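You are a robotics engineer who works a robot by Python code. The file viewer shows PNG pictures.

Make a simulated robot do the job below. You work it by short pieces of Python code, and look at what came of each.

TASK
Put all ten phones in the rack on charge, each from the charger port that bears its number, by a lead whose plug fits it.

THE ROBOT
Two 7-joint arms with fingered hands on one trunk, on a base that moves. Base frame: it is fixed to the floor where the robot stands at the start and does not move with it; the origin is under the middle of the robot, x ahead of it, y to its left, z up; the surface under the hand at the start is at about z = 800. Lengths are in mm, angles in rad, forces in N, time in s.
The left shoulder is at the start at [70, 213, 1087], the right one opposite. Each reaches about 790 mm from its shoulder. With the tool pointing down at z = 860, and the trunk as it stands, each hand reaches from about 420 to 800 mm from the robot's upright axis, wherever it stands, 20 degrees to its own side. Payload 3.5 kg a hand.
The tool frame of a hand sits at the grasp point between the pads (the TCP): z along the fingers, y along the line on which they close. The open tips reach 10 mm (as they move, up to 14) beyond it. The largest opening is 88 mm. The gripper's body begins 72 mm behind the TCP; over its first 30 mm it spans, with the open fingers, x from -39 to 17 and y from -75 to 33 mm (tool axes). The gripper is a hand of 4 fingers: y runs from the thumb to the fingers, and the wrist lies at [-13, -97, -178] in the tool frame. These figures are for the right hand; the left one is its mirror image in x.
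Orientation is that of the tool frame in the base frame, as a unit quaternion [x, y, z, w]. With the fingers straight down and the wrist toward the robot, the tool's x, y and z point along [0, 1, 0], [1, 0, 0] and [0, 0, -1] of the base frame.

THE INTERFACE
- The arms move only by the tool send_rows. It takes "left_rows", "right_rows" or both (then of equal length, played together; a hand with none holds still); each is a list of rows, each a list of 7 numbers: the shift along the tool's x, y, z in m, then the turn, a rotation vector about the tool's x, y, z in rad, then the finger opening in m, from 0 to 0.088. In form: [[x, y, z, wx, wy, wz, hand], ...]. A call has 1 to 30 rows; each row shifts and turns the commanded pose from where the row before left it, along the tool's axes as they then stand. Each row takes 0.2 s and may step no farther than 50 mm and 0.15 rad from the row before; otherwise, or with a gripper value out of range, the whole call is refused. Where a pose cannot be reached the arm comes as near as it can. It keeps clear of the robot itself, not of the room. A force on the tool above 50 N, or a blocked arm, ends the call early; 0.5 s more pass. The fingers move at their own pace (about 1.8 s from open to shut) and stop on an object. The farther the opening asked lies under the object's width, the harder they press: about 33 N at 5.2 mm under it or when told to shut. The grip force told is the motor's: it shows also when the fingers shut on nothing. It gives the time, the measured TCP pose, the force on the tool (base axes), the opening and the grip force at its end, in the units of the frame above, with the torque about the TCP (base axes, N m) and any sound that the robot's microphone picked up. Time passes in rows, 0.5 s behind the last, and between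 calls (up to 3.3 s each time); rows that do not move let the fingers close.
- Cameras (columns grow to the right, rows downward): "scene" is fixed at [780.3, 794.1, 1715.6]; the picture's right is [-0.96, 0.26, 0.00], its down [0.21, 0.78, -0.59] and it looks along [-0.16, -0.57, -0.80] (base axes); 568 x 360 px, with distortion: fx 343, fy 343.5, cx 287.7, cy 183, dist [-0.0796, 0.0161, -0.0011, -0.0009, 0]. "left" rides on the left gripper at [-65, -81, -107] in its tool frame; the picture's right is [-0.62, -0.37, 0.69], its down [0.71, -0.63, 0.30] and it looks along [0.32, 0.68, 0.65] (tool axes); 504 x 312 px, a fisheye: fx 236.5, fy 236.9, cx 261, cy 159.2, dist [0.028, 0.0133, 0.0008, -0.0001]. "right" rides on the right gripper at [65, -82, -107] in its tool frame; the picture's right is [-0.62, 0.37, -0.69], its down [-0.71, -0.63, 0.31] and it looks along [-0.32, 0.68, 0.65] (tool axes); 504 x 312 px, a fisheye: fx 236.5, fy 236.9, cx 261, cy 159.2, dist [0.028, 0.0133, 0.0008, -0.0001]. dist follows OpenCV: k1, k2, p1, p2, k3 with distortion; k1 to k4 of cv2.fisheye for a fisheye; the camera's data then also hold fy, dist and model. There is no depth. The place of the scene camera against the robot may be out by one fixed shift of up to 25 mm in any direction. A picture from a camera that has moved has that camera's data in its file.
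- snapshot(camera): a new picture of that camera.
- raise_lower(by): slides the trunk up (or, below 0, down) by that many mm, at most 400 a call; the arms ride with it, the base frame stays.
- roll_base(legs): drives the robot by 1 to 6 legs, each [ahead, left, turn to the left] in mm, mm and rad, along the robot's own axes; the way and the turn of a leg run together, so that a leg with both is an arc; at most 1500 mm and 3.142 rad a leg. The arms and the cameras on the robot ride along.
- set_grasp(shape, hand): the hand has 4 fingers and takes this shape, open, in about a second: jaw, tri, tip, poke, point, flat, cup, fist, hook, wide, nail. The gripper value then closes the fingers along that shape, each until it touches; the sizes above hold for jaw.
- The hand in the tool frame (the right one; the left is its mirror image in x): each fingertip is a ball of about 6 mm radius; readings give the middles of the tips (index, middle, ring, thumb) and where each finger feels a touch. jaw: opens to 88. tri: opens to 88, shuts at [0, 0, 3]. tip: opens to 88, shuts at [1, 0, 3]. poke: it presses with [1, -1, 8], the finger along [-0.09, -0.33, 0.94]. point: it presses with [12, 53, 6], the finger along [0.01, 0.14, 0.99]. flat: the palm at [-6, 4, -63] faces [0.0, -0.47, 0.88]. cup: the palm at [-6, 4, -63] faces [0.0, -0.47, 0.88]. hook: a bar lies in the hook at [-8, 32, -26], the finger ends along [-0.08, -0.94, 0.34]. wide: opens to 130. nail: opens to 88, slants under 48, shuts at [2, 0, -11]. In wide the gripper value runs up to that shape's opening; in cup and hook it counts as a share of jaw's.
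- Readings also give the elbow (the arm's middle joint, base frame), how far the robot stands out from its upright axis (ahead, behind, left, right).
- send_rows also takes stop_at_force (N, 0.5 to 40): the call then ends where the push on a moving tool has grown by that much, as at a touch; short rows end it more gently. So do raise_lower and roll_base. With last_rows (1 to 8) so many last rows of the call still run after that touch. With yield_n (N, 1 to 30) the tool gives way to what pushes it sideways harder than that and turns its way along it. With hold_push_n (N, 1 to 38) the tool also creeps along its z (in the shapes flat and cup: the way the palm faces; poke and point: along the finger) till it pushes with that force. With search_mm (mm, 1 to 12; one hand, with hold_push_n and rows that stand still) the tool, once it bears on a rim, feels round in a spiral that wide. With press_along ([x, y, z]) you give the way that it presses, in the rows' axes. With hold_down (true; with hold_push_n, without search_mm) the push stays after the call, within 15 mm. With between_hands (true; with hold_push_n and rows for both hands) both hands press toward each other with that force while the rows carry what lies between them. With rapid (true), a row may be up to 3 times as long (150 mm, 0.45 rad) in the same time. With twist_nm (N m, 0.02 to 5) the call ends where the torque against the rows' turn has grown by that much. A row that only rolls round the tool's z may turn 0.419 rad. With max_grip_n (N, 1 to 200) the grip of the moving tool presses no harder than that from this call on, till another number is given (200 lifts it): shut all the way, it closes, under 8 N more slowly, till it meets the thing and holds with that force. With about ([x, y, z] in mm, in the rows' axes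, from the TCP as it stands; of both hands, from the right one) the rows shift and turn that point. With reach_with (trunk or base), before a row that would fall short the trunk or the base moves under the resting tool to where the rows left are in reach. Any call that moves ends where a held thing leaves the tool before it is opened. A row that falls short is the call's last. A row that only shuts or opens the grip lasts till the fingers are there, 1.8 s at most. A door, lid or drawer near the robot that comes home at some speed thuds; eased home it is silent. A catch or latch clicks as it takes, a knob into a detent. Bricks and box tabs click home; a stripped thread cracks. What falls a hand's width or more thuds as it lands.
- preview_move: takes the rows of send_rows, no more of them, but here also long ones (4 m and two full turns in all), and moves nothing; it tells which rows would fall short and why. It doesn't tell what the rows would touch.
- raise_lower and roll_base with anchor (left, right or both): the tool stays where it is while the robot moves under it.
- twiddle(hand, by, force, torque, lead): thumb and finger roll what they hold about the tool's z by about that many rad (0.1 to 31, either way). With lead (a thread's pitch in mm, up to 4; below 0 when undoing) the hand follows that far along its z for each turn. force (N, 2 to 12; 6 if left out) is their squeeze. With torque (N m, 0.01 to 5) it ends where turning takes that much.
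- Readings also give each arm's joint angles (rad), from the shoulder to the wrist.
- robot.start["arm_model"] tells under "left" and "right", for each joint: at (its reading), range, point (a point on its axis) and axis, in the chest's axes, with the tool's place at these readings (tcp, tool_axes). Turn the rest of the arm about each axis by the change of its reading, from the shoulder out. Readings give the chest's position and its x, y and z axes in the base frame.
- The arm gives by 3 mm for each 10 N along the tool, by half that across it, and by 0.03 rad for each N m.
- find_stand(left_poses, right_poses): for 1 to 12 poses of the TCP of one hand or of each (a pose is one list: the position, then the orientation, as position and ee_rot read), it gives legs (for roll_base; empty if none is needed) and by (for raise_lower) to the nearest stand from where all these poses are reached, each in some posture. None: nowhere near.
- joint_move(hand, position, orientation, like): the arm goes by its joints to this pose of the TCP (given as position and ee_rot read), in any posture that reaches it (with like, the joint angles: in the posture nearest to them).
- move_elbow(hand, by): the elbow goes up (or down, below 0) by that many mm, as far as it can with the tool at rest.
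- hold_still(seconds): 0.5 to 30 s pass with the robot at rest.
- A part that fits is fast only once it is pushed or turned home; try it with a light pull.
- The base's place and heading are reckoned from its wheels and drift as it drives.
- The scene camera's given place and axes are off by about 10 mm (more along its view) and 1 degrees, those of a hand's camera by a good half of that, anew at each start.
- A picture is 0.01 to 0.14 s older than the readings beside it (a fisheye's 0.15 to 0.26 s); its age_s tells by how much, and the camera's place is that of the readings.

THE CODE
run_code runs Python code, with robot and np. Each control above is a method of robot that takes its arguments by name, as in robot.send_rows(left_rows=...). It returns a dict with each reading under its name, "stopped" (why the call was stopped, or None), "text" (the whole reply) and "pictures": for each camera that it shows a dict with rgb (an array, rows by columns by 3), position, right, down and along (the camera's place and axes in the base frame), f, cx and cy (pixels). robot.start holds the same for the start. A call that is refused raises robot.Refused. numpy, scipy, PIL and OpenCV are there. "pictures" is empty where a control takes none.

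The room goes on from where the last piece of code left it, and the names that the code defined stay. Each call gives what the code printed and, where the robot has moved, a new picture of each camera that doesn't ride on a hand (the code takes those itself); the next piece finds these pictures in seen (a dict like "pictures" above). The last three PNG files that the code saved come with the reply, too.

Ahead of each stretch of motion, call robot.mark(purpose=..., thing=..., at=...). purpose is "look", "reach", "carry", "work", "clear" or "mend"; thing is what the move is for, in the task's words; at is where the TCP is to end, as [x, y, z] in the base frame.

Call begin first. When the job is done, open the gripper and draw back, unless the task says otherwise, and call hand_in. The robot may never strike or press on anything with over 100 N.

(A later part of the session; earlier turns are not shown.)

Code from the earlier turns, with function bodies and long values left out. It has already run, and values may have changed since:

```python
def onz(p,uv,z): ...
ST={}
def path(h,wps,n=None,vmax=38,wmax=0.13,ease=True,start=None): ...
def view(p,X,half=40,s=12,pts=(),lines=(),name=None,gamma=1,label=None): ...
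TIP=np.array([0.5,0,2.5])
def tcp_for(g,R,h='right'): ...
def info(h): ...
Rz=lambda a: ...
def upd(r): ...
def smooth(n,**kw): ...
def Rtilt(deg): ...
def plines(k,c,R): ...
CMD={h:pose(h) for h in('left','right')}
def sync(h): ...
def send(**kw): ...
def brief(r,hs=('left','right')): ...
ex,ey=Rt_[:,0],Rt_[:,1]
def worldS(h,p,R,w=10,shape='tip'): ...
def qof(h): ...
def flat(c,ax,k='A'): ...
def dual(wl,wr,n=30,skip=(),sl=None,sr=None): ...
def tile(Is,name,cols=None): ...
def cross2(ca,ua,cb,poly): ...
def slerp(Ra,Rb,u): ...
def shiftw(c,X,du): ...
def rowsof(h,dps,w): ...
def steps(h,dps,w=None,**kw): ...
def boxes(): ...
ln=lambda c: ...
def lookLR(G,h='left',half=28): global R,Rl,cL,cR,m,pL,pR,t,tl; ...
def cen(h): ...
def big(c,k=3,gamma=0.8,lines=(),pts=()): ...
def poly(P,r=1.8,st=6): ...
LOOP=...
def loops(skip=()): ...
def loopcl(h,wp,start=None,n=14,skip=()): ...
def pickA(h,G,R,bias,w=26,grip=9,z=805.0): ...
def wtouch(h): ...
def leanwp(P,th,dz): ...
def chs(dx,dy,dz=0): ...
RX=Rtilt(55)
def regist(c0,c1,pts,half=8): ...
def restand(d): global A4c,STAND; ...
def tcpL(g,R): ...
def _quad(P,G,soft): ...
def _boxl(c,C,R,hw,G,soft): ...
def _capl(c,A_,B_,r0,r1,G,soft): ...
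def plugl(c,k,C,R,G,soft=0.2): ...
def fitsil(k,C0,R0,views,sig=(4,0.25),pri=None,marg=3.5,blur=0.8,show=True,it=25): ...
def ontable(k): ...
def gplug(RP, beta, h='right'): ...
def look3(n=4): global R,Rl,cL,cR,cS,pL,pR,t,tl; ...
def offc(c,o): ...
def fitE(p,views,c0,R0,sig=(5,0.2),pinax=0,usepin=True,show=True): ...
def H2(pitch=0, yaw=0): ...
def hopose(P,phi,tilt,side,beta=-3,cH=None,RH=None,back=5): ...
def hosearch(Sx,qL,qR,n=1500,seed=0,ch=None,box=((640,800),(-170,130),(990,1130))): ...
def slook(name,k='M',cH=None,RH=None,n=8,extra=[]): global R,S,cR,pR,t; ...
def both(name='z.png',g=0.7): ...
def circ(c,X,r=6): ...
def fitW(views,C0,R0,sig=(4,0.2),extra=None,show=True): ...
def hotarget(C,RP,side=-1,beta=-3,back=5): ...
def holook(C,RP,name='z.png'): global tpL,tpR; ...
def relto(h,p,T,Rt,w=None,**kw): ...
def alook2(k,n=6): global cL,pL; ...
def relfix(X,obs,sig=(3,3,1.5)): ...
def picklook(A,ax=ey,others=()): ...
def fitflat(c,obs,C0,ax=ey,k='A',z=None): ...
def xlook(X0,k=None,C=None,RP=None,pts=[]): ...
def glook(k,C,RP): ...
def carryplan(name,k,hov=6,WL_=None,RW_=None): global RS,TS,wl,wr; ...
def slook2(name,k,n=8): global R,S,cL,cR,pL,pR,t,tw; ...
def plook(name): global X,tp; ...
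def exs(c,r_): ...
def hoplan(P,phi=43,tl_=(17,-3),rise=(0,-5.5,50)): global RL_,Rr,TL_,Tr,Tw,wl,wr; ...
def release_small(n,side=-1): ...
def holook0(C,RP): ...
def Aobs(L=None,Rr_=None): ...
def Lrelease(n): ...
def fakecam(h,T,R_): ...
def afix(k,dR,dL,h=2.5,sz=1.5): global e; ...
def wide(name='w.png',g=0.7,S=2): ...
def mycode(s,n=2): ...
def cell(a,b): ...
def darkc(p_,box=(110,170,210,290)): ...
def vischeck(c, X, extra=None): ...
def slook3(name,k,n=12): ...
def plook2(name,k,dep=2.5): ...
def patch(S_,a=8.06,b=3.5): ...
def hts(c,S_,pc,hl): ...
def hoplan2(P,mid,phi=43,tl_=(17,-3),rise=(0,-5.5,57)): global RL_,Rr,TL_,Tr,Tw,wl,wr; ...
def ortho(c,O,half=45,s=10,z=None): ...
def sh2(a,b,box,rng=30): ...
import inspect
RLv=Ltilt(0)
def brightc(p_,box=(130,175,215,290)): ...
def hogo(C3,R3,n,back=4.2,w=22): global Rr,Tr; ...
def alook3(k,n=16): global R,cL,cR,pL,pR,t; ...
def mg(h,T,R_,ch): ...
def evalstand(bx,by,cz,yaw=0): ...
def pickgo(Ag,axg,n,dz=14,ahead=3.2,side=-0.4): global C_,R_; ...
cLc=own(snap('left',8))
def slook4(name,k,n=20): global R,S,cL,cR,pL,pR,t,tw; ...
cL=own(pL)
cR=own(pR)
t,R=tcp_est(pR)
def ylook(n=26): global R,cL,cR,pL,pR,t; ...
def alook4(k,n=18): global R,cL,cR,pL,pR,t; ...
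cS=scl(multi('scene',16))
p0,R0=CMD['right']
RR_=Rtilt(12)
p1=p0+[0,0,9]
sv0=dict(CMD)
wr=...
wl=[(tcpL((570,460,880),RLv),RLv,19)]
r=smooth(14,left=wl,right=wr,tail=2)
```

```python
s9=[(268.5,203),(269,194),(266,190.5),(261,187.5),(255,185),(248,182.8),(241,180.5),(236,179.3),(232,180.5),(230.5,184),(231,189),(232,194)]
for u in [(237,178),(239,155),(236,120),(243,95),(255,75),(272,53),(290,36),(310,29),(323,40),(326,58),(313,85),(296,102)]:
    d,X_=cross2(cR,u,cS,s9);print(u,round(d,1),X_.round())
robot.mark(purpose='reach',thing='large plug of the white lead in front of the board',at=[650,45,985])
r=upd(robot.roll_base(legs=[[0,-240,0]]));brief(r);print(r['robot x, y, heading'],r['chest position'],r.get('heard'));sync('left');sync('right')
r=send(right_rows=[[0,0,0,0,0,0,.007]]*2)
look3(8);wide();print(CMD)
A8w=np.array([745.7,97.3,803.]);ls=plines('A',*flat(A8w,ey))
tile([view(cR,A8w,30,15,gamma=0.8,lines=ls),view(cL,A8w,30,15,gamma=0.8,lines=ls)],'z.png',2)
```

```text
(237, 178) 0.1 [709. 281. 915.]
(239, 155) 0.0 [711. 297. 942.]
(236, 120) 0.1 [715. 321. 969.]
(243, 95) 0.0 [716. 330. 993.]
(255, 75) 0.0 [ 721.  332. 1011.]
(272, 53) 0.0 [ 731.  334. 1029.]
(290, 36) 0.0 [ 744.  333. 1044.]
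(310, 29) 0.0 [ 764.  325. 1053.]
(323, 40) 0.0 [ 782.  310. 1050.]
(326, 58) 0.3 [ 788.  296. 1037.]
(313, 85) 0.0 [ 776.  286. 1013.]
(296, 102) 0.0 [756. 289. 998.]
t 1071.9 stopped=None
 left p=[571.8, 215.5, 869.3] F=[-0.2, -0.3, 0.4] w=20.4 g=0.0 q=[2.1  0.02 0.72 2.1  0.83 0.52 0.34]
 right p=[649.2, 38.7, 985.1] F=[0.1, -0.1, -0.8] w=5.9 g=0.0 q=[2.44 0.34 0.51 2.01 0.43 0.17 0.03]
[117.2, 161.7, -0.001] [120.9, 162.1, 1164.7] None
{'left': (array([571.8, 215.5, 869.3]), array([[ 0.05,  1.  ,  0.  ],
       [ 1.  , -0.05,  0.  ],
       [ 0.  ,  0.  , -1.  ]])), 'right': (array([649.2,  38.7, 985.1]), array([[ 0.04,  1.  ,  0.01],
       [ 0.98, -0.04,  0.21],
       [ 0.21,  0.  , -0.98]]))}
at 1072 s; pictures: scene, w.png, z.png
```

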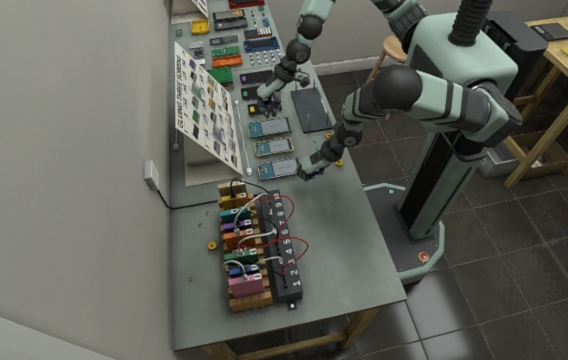

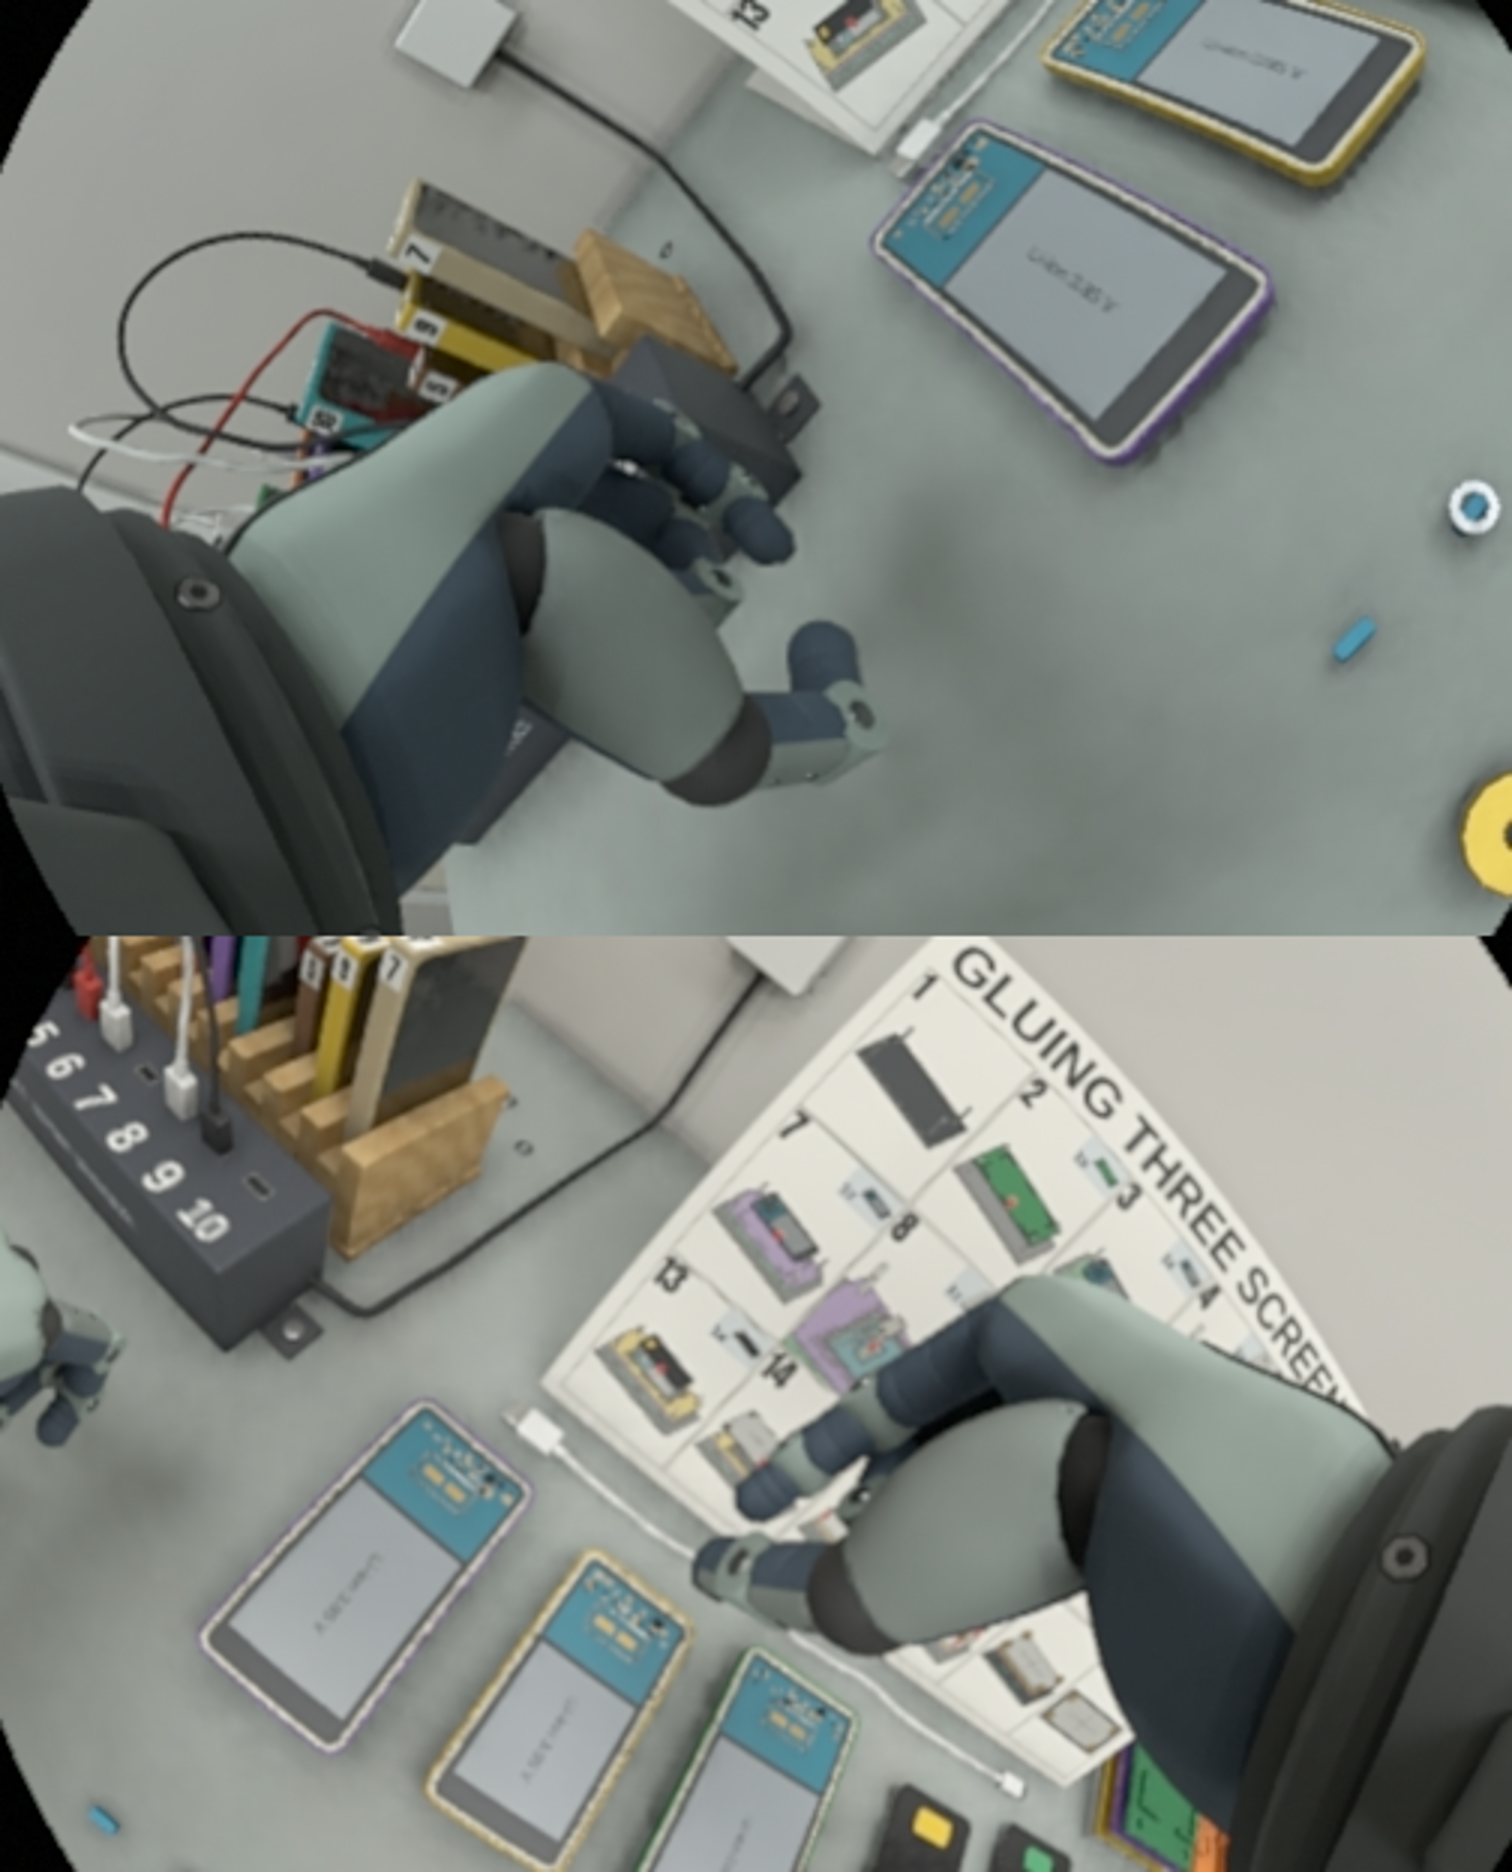

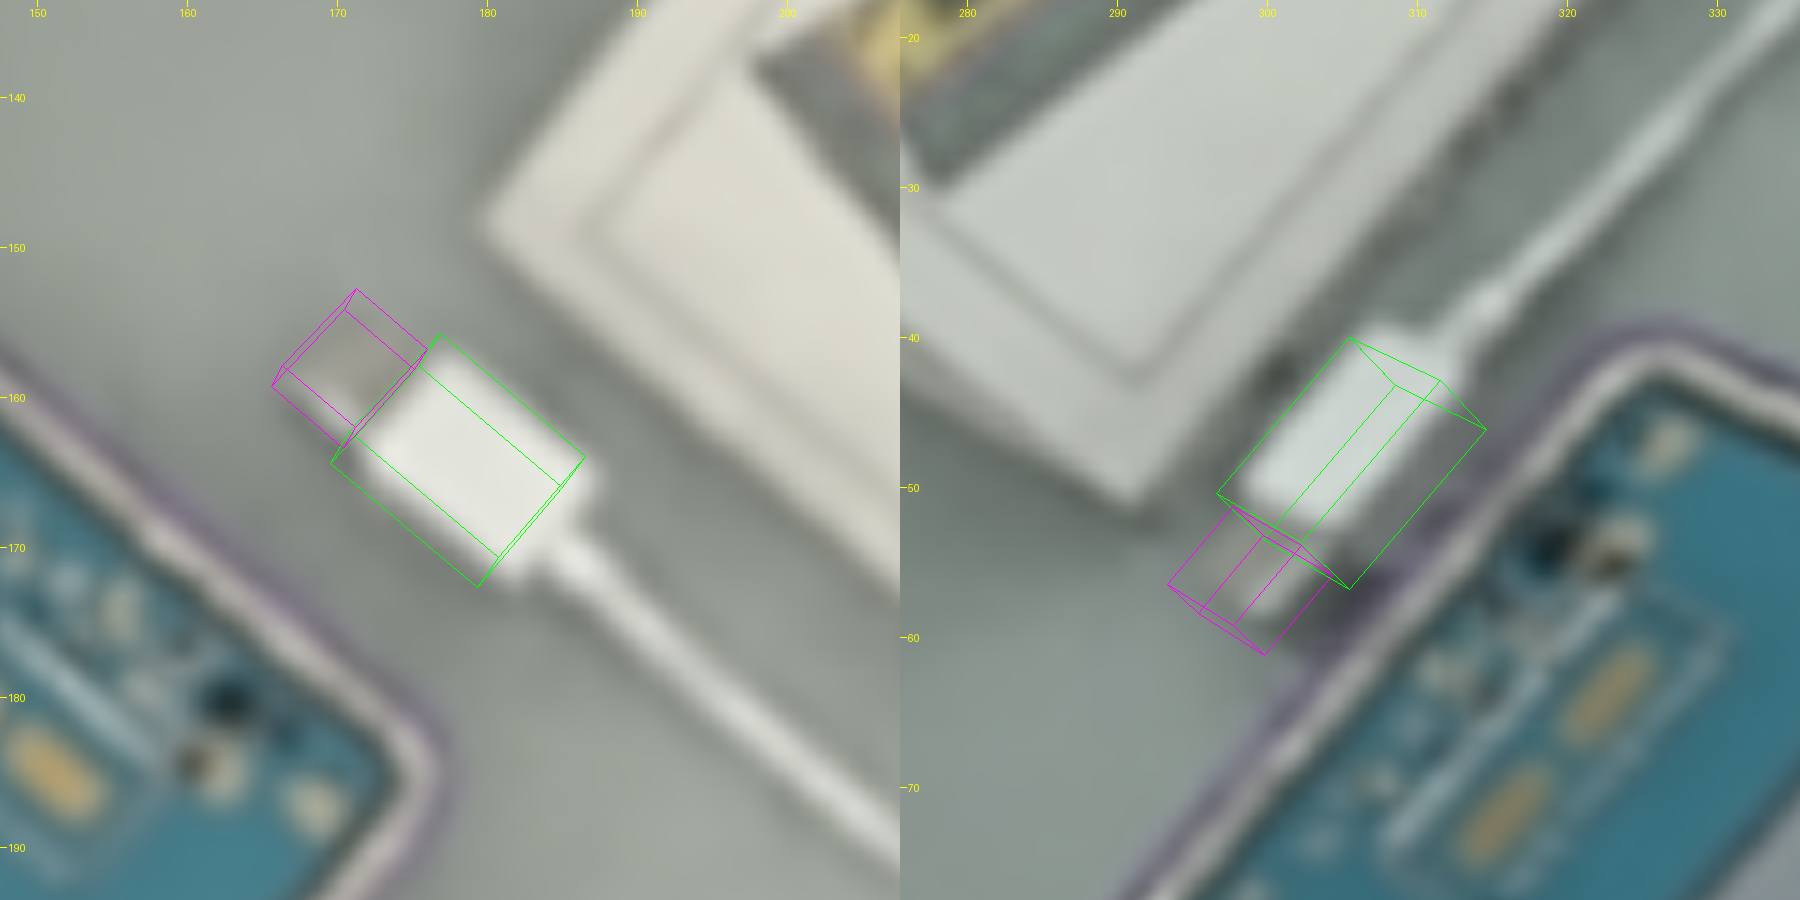

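```python
LOOP[9]=[(714,283,885),(714,283,915),(716,297,942),(718,316,969),(720,328,993),(723,332,1011),(732,333,1029),(745,331,1044),(764,325,1053),(782,312,1051),(797,297,1036),(804,286,1005),(805,281,970)]
A8w,ax8=fitflat(cR,Aobs({'+b+':(188,165),'-b+':(182,172.3),'+f+':(177.5,156.3),'-f+':(171,163.7)}),A8w)
Rk=Rtilt(12);Rk=Rz(np.arctan2(-ax8[0],ax8[1])*0.5+0.02)@Rk
g=A8w-ax8*22;g[2]=826;T=tcp_for(g,Rk);print(g,T,TIP,Rk)
p0,R0=CMD['right'];wr=[(np.array([715,58,905.]),Rk,7),(T+[-3,-2,18],Rk,7),(T,Rk,7)]
def boardcl(S_):
    n=np.array([-0.865,0.03,0.502]);k=(S_[:,1]<115+S_[:,3])&(S_[:,1]>-302-S_[:,3]);return float(((S_[k,:3]-[770,100,800])@n-S_[k,3]).min()) if k.any() else 99
f_,L_=path('right',wr,start=CMD['right']);print([round(boardcl(worldS('right',*f_(u),7))) for u in np.linspace(0,1,8)],boardcl(worldS('right',T-[0,0,19],Rk,7)))
robot.mark(purpose='reach',thing='large plug of the white lead in front of the board',at=(T-[0,0,19]).round().tolist())
r=smooth(11,right=wr,tail=3);info('right')
look3(8)
def rakelook(A,ax):
    ls=plines('A',*flat(A,ax));tp=[t+R@np.array(ST['right_fingertips'][i]) for i in(0,3)];print('tips',[p.round(1) for p in tp])
    tile([view(cR,A+[0,-8,5],36,13,gamma=0.8,lines=ls+[circ(cR,p) for p in tp]+[circ(cR,p*[1,1,0]+[0,0,807]) for p in tp]),view(cL,A+[0,-8,5],30,15,gamma=0.8,lines=ls+[circ(cL,p) for p in tp])],'z.png',2)
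rakelook(A8w,ax8)
```

```text
C [745.2  95.3 803. ] yaw 1.2 res [-0.8 -0.  -0.2 -0.6  0.1  0.8  0.9 -0.1]
[744.79  73.32 826.  ] [744.76  72.31 828.34] [0.5 0.  2.5] [[ 0.03  1.    0.01]
 [ 0.98 -0.03  0.21]
 [ 0.21 -0.   -0.98]]
[177, 152, 127, 102, 78, 56, 35, 16] 8.253048602674458
t 1075.2 stopped=None
 right p=[744.2, 73.1, 828.5] F=[-0.06, 0.32, -0.22] w=5.9 g=0.0 q=[ 1.86  0.11  0.47  1.38  0.25  0.17 -0.08]
  err right [-0.6  0.8  0.2] [ 0.   0.  -0.2]
  tips [[1.2, 11.0, 4.1], [0.4, -9.6, 2.7]] mid [744.9  74.6 825.3] touch None
tips [array([755. ,  76. , 824.8]), array([734.3,  75.6, 826. ])]
at 1075 s; pictures: scene, z.png
```

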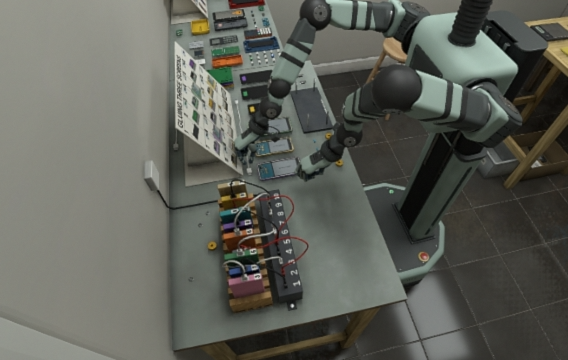

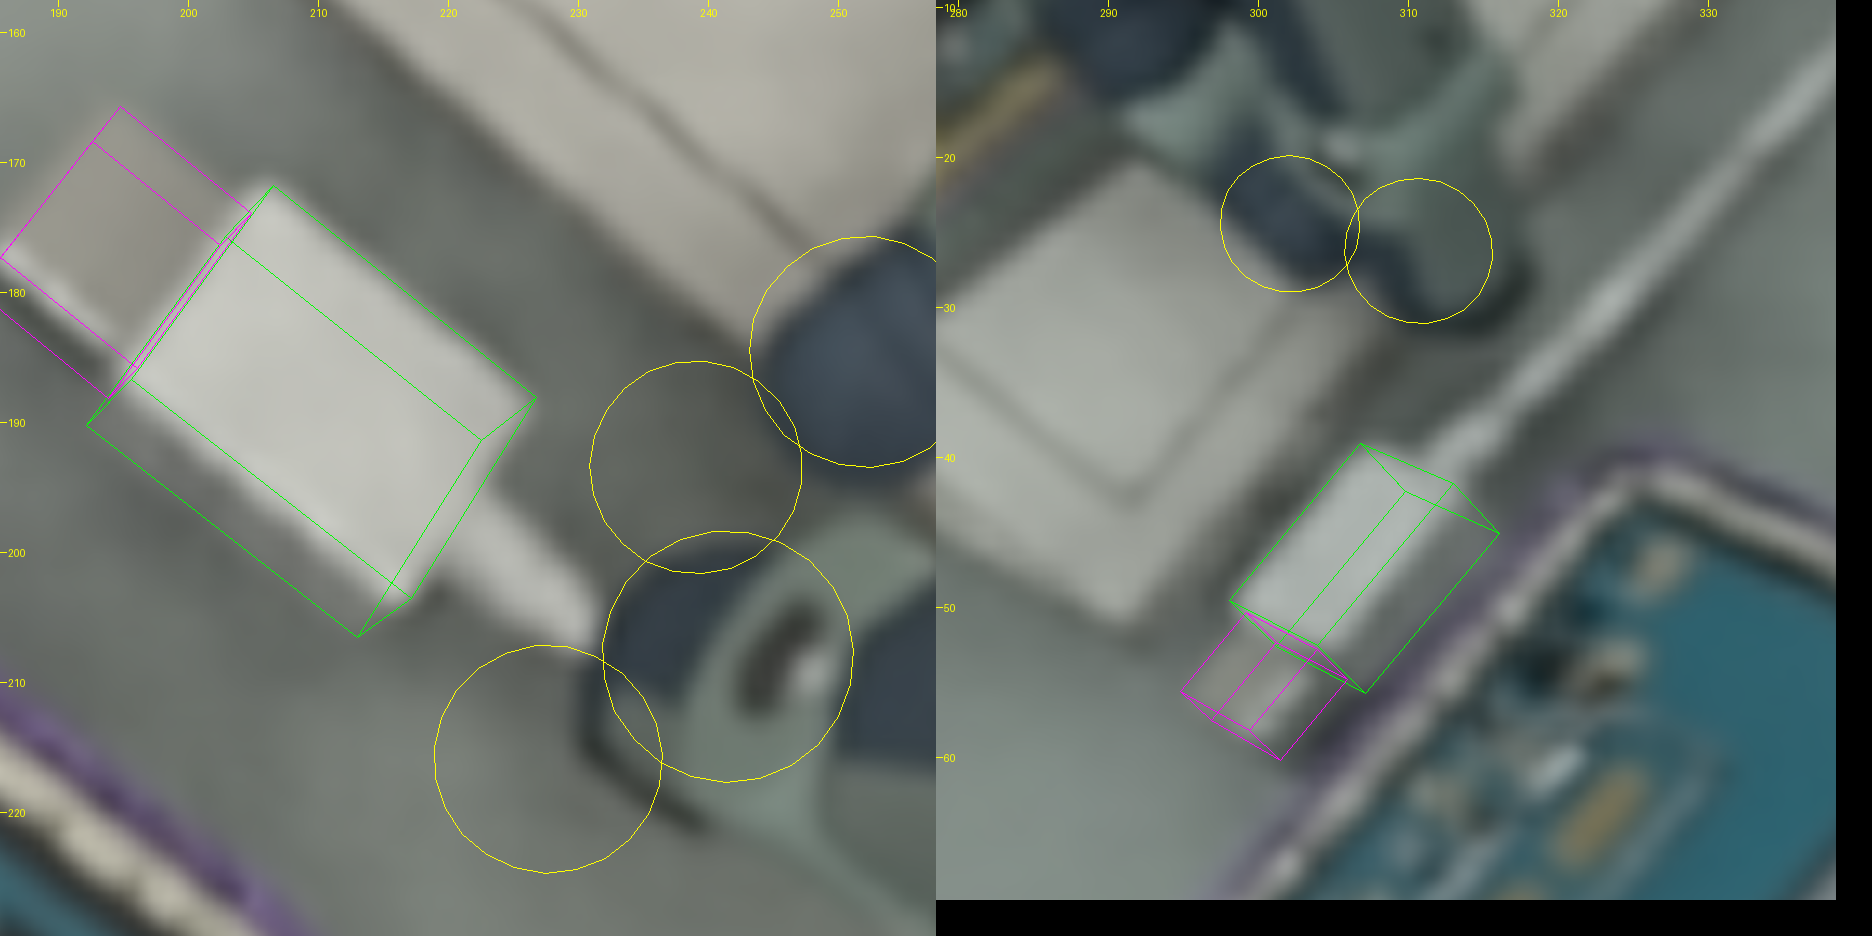

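```python
r=steps('right',[[0.2,0.3,-6],[0.2,0.3,-6],[0,0.2,-3.5],[0,0,-1.5],[0,0,0],[0,0,0]],4,stop_at_force=2.5);print(r.get('heard'));info('right')
look3(6);rakelook(A8w,ax8)
```

```text
t 1076.6 stopped=None
 right p=[742.7, 74.7, 810.2] F=[0.13, 0.38, 0.28] w=2.5 g=0.1 q=[ 1.81  0.1   0.46  1.34  0.24  0.18 -0.09]
  tips [[1.2, 8.1, 4.5], [0.5, -7.9, 2.6]] mid [742.8  76.3 806.9] touch None
None
  tips [[1.2, 8.1, 4.5], [0.5, -7.9, 2.6]] mid [742.8  76.3 806.9] touch None
tips [array([751.2,  76.4, 806.4]), array([735.2,  75.8, 808.2])]
at 1077 s; pictures: scene, z.png
```

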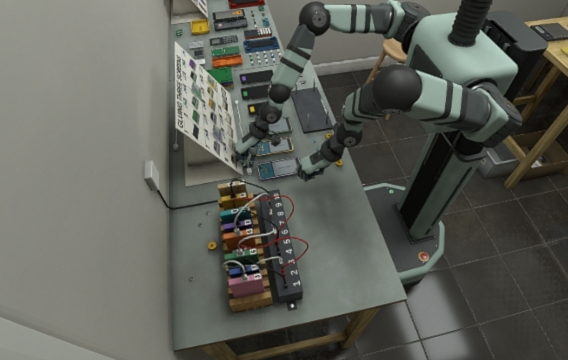

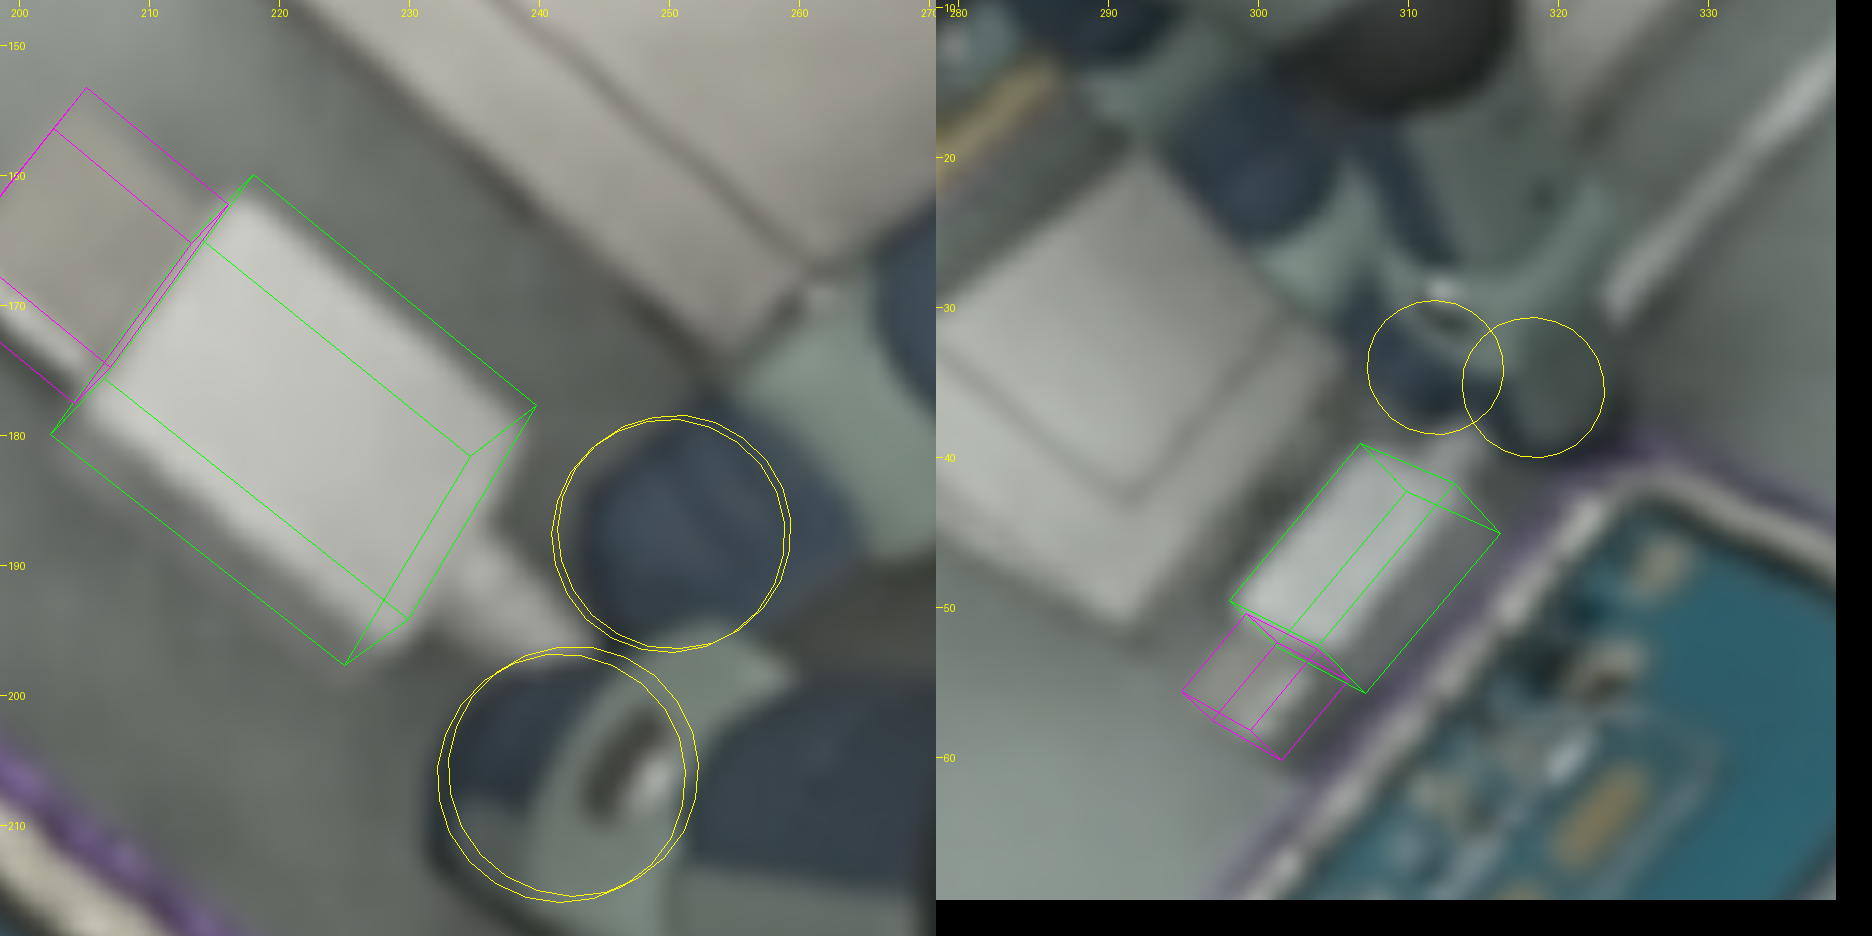

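```python
ds=np.array([3,6,10,12,12,12,10,6,3.]);rows=[[d*2.0/74,d,0.25 if i<2 else 0] for i,d in enumerate(ds)]
robot.mark(purpose='work',thing='slide the white lead out of the gap by its large plug',at=(CMD['right'][0]+[2,74,0.5]).round().tolist())
r=steps('right',rows+[[0,0,0]]*3,4);print(r.get('heard'))
look3(8);A8n=A8w+[1.5,69.5,0];rakelook(A8n,ax8);wide()
```

```text
t 1079.1 stopped=None
 right p=[745.6, 149.1, 811.6] F=[-0.13, 0.11, -0.33] w=2.5 g=0.1 q=[ 1.76 -0.07  0.53  1.21  0.36  0.14  0.01]
  tips [[1.2, 8.1, 4.5], [0.4, -9.0, 3.2]] mid [745.2 150.7 808. ] touch None
None
tips [array([753.7, 150.9, 807.9]), array([736.6, 150.4, 809.1])]
at 1079 s; pictures: scene, z.png, w.png
```

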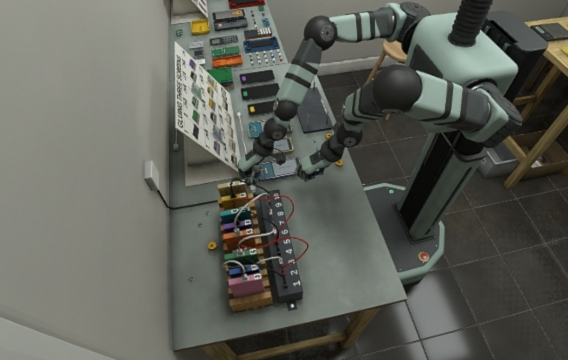

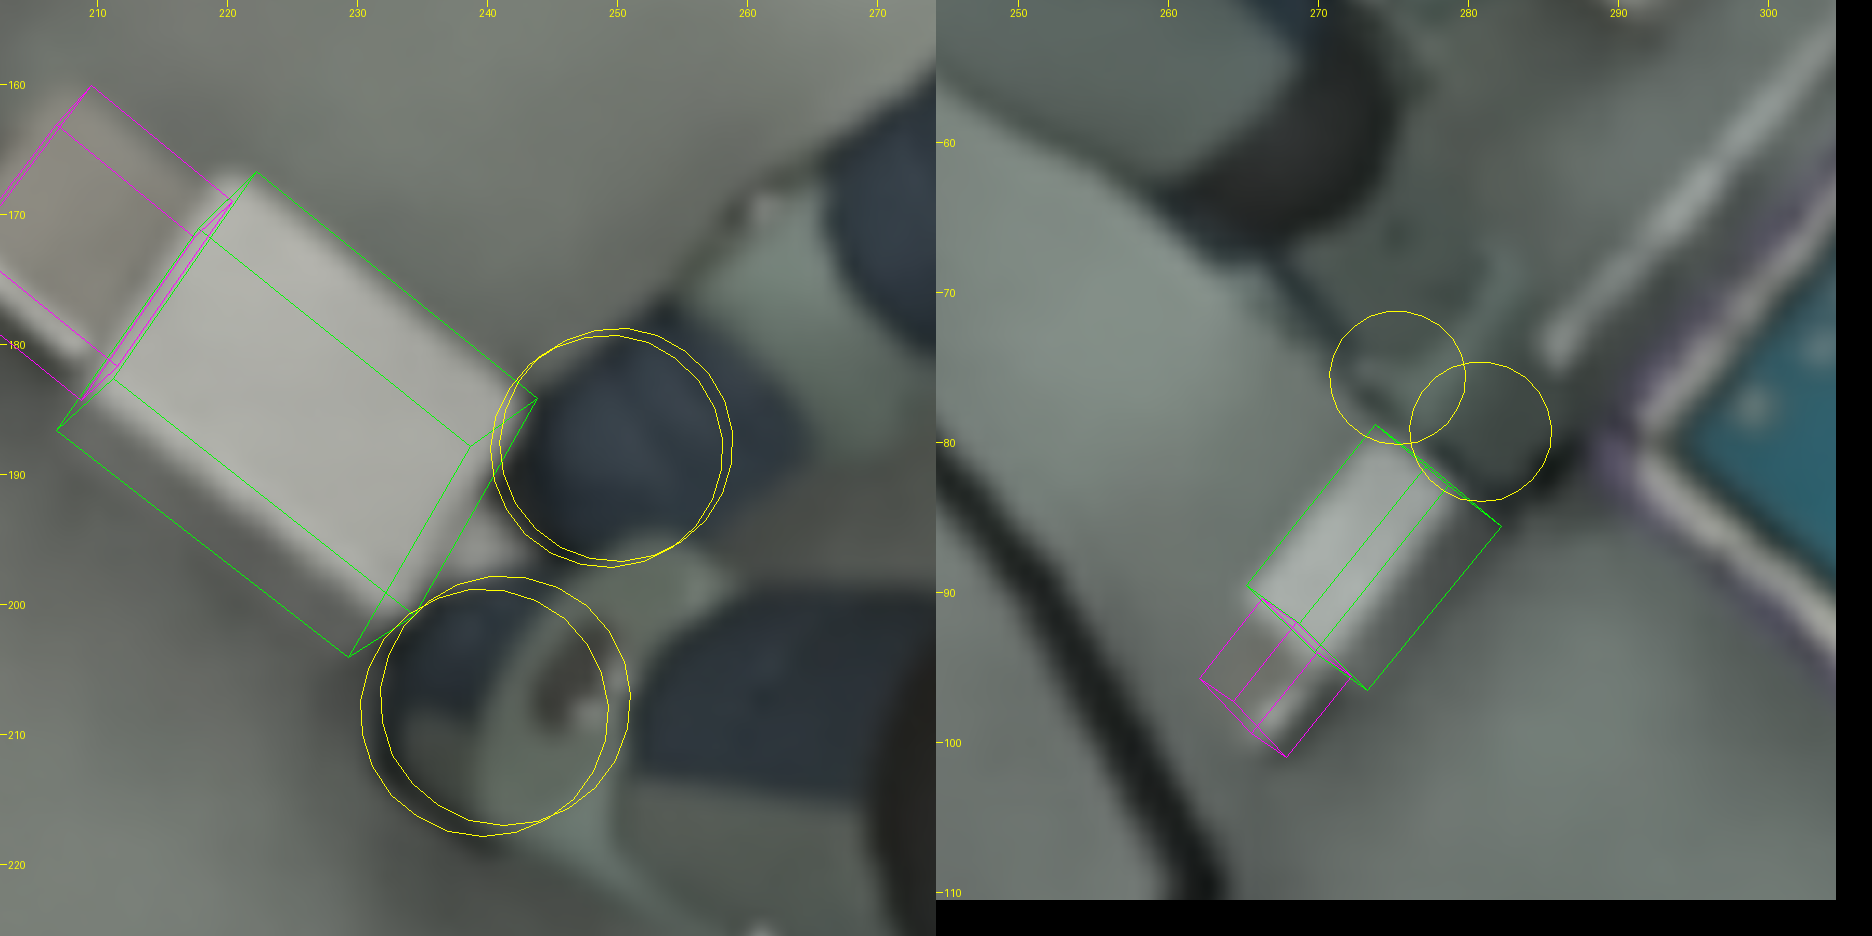

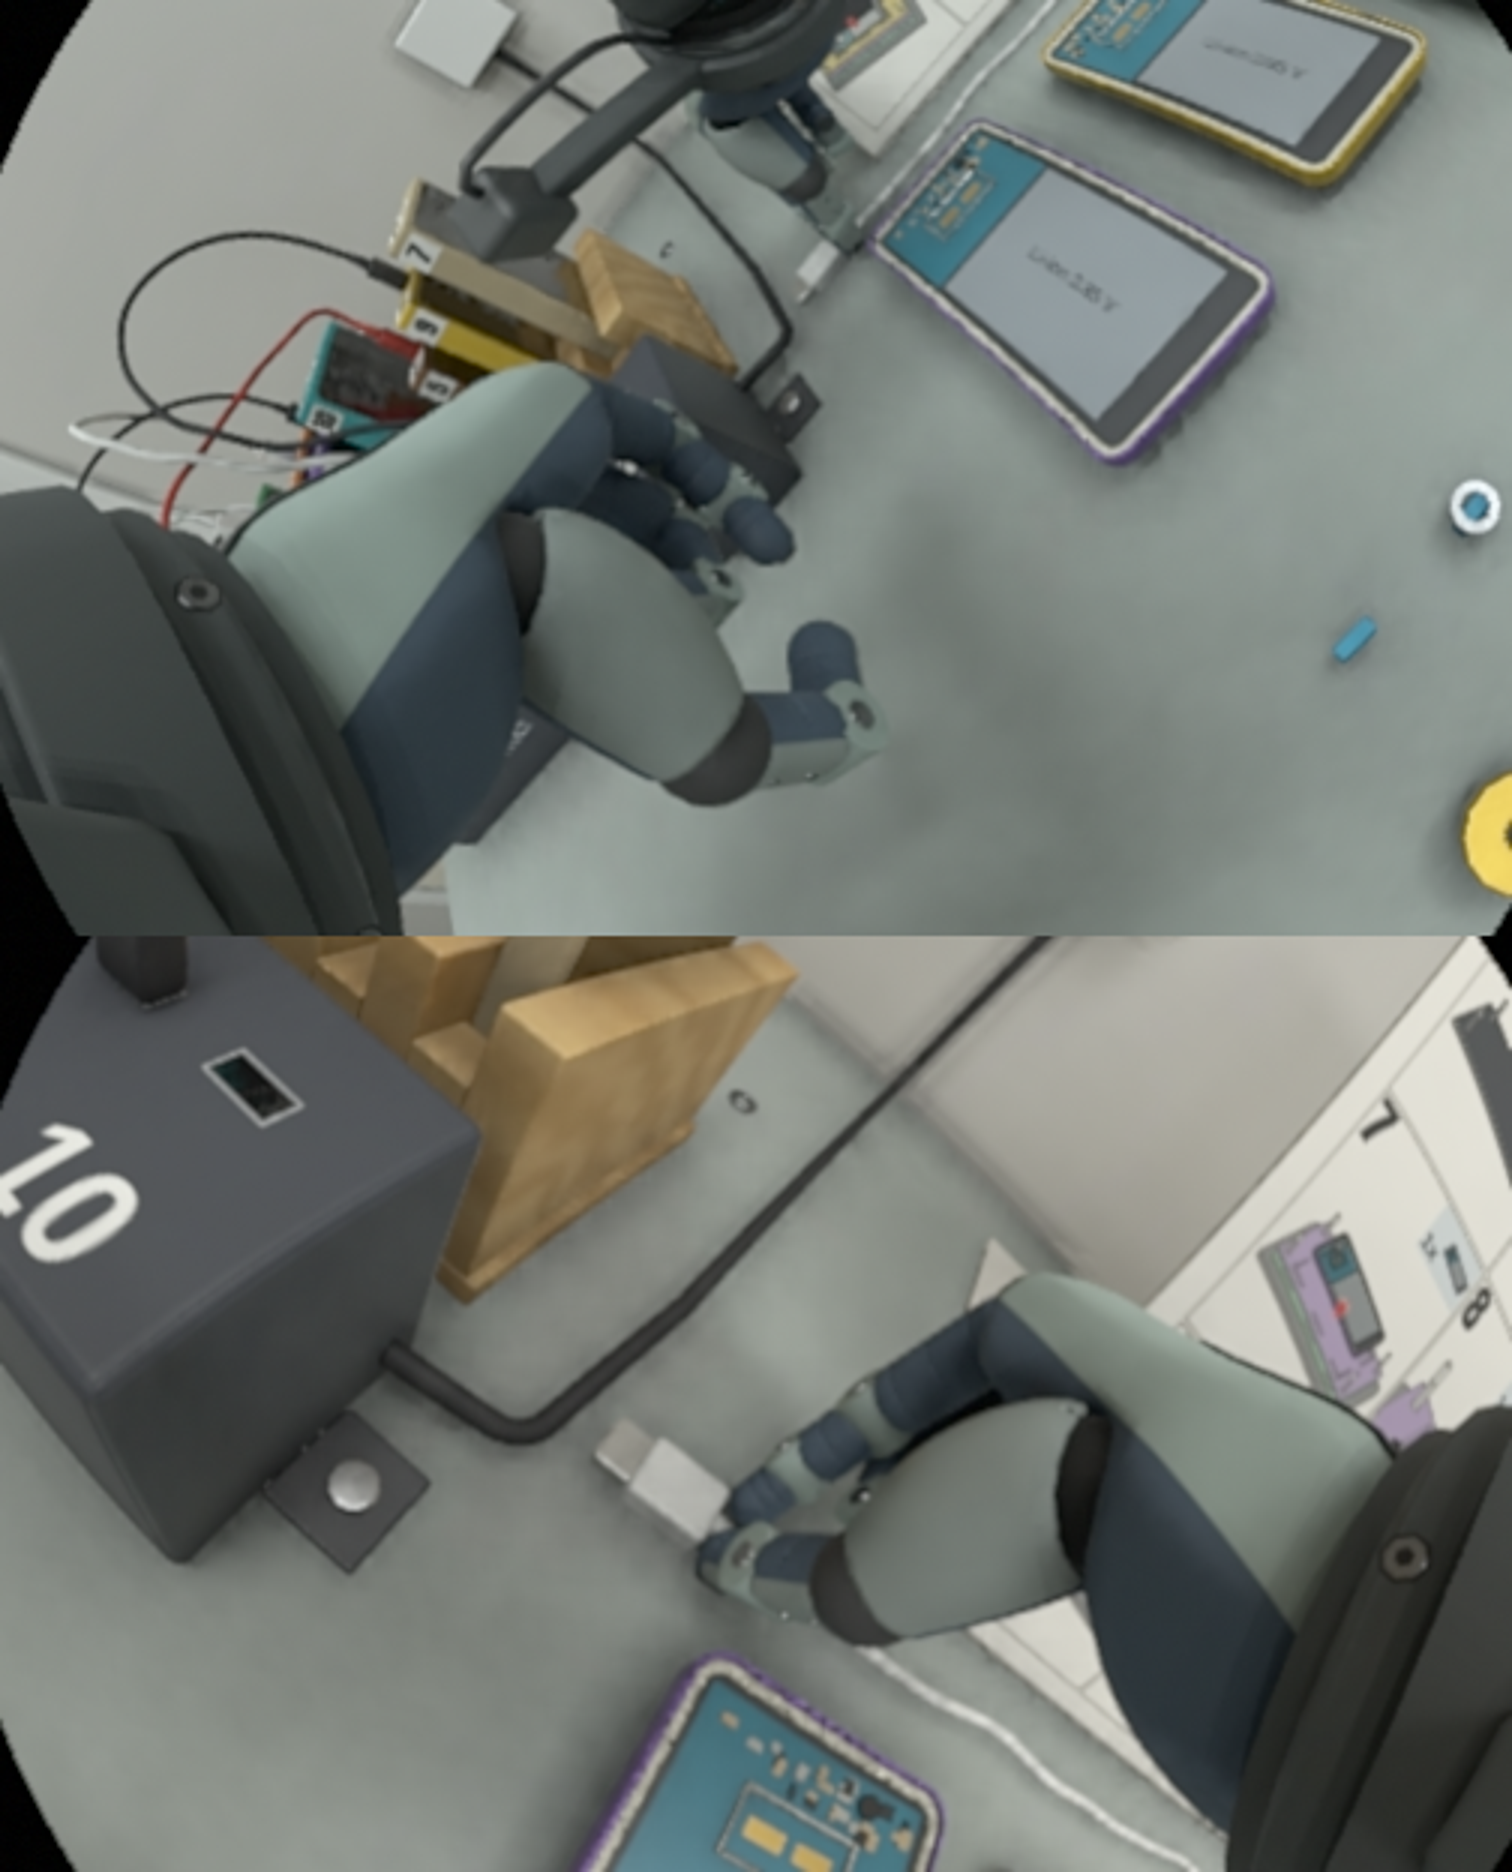

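```python
A8n,ax8=fitflat(cR,Aobs({'+f+':(220.3,166.3),'-f+':(210.5,183.3),'-b+':(233.3,201),'+b+':(243,184)}),A8n)
p0,R0=CMD['right'];pl0,Rl0=CMD['left']
HV=tcpL(np.r_[(A8n+3.2*ey-0.8*ex)[:2],824],RLv)
wr=[(p0+[0,-3,8],R0,8),(p0+[-6,-22,45],R0,14),(np.array([670,35,905.]),slerp(R0,RX,.45),20),(np.array([555,-50,940.]),RX,20)]
wl=[(tcpL((600,205,880),RLv),RLv,19),(tcpL((690,178,868),RLv),RLv,19),(HV+[-8,1,16],RLv,19),(HV,RLv,19)]
T=dual(wl,wr,skip=('board','board2','table'));print(loopcl('left',wl))
f_,L_=path('right',wr,start=CMD['right']);print([round(boardcl(worldS('right',*f_(u),7))) for u in np.linspace(0,1,8)],boardcl(worldS('left',HV-[0,0,18],RLv,19)))
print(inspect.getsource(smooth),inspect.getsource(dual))
```

```text
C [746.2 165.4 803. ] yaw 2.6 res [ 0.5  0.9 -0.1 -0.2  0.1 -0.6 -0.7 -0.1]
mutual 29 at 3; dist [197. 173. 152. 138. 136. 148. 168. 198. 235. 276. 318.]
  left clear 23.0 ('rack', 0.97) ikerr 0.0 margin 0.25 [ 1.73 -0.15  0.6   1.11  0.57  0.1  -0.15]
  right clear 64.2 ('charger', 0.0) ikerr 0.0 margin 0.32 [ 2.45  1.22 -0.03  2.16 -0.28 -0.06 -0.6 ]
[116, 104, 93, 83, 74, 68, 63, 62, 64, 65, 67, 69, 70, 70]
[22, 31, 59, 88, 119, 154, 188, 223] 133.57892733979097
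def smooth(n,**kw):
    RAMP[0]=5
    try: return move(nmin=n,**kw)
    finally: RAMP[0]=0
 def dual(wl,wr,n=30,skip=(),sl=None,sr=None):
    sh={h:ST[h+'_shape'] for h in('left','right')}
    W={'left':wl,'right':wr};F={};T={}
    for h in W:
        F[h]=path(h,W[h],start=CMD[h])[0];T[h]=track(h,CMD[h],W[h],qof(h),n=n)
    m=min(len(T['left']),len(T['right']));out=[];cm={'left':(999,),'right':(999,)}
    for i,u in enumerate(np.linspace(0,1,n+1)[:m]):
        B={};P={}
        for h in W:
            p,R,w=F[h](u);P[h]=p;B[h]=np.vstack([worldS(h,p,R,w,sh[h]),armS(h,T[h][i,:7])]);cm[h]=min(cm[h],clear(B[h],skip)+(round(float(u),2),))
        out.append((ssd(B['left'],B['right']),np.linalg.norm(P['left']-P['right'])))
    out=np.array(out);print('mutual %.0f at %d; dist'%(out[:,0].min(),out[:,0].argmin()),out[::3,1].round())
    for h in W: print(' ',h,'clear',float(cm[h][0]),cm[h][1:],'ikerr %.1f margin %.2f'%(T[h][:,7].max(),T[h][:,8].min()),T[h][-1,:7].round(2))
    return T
at 1079 s; pictures: none, as the robot has not moved
```

```python
robot.mark(purpose='reach',thing='large plug of the white lead (for phone 10)',at=(HV-[0,0,18]).round().tolist())
r=smooth(16,left=wl,right=wr,tail=3);print(r.get('heard'))
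look3(6);picklook(A8n,ax8);wide()
```

```text
t 1083.6 stopped=None
 left p=[743.9, 170.3, 813.5] F=[0.05, 0.0, -0.36] w=20.4 g=0.0 q=[ 1.74 -0.15  0.58  1.12  0.57  0.1  -0.12]
 right p=[555.1, -48.9, 941.1] F=[0.04, 0.03, 0.08] w=18.2 g=0.2 q=[ 2.47  1.25 -0.01  2.16 -0.23 -0.06 -0.6 ]
  err left [-1.7 -0.4  0.3] [ 0.1 -0.1  0.3]
  err right [0.1 1.1 1.1] [-0.3  0.4  0.1]
None
tips [array([760. , 167.6, 823.9]), array([727.6, 169. , 825.3])]
at 1084 s; pictures: scene, z.png, w.png
```

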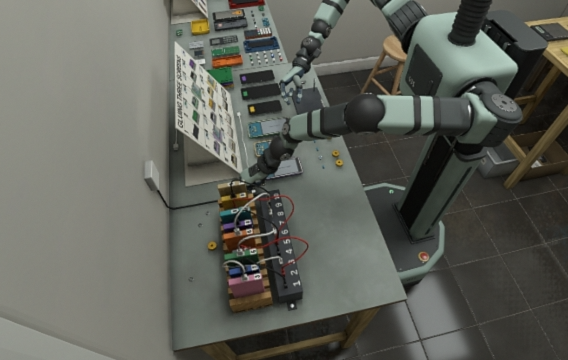

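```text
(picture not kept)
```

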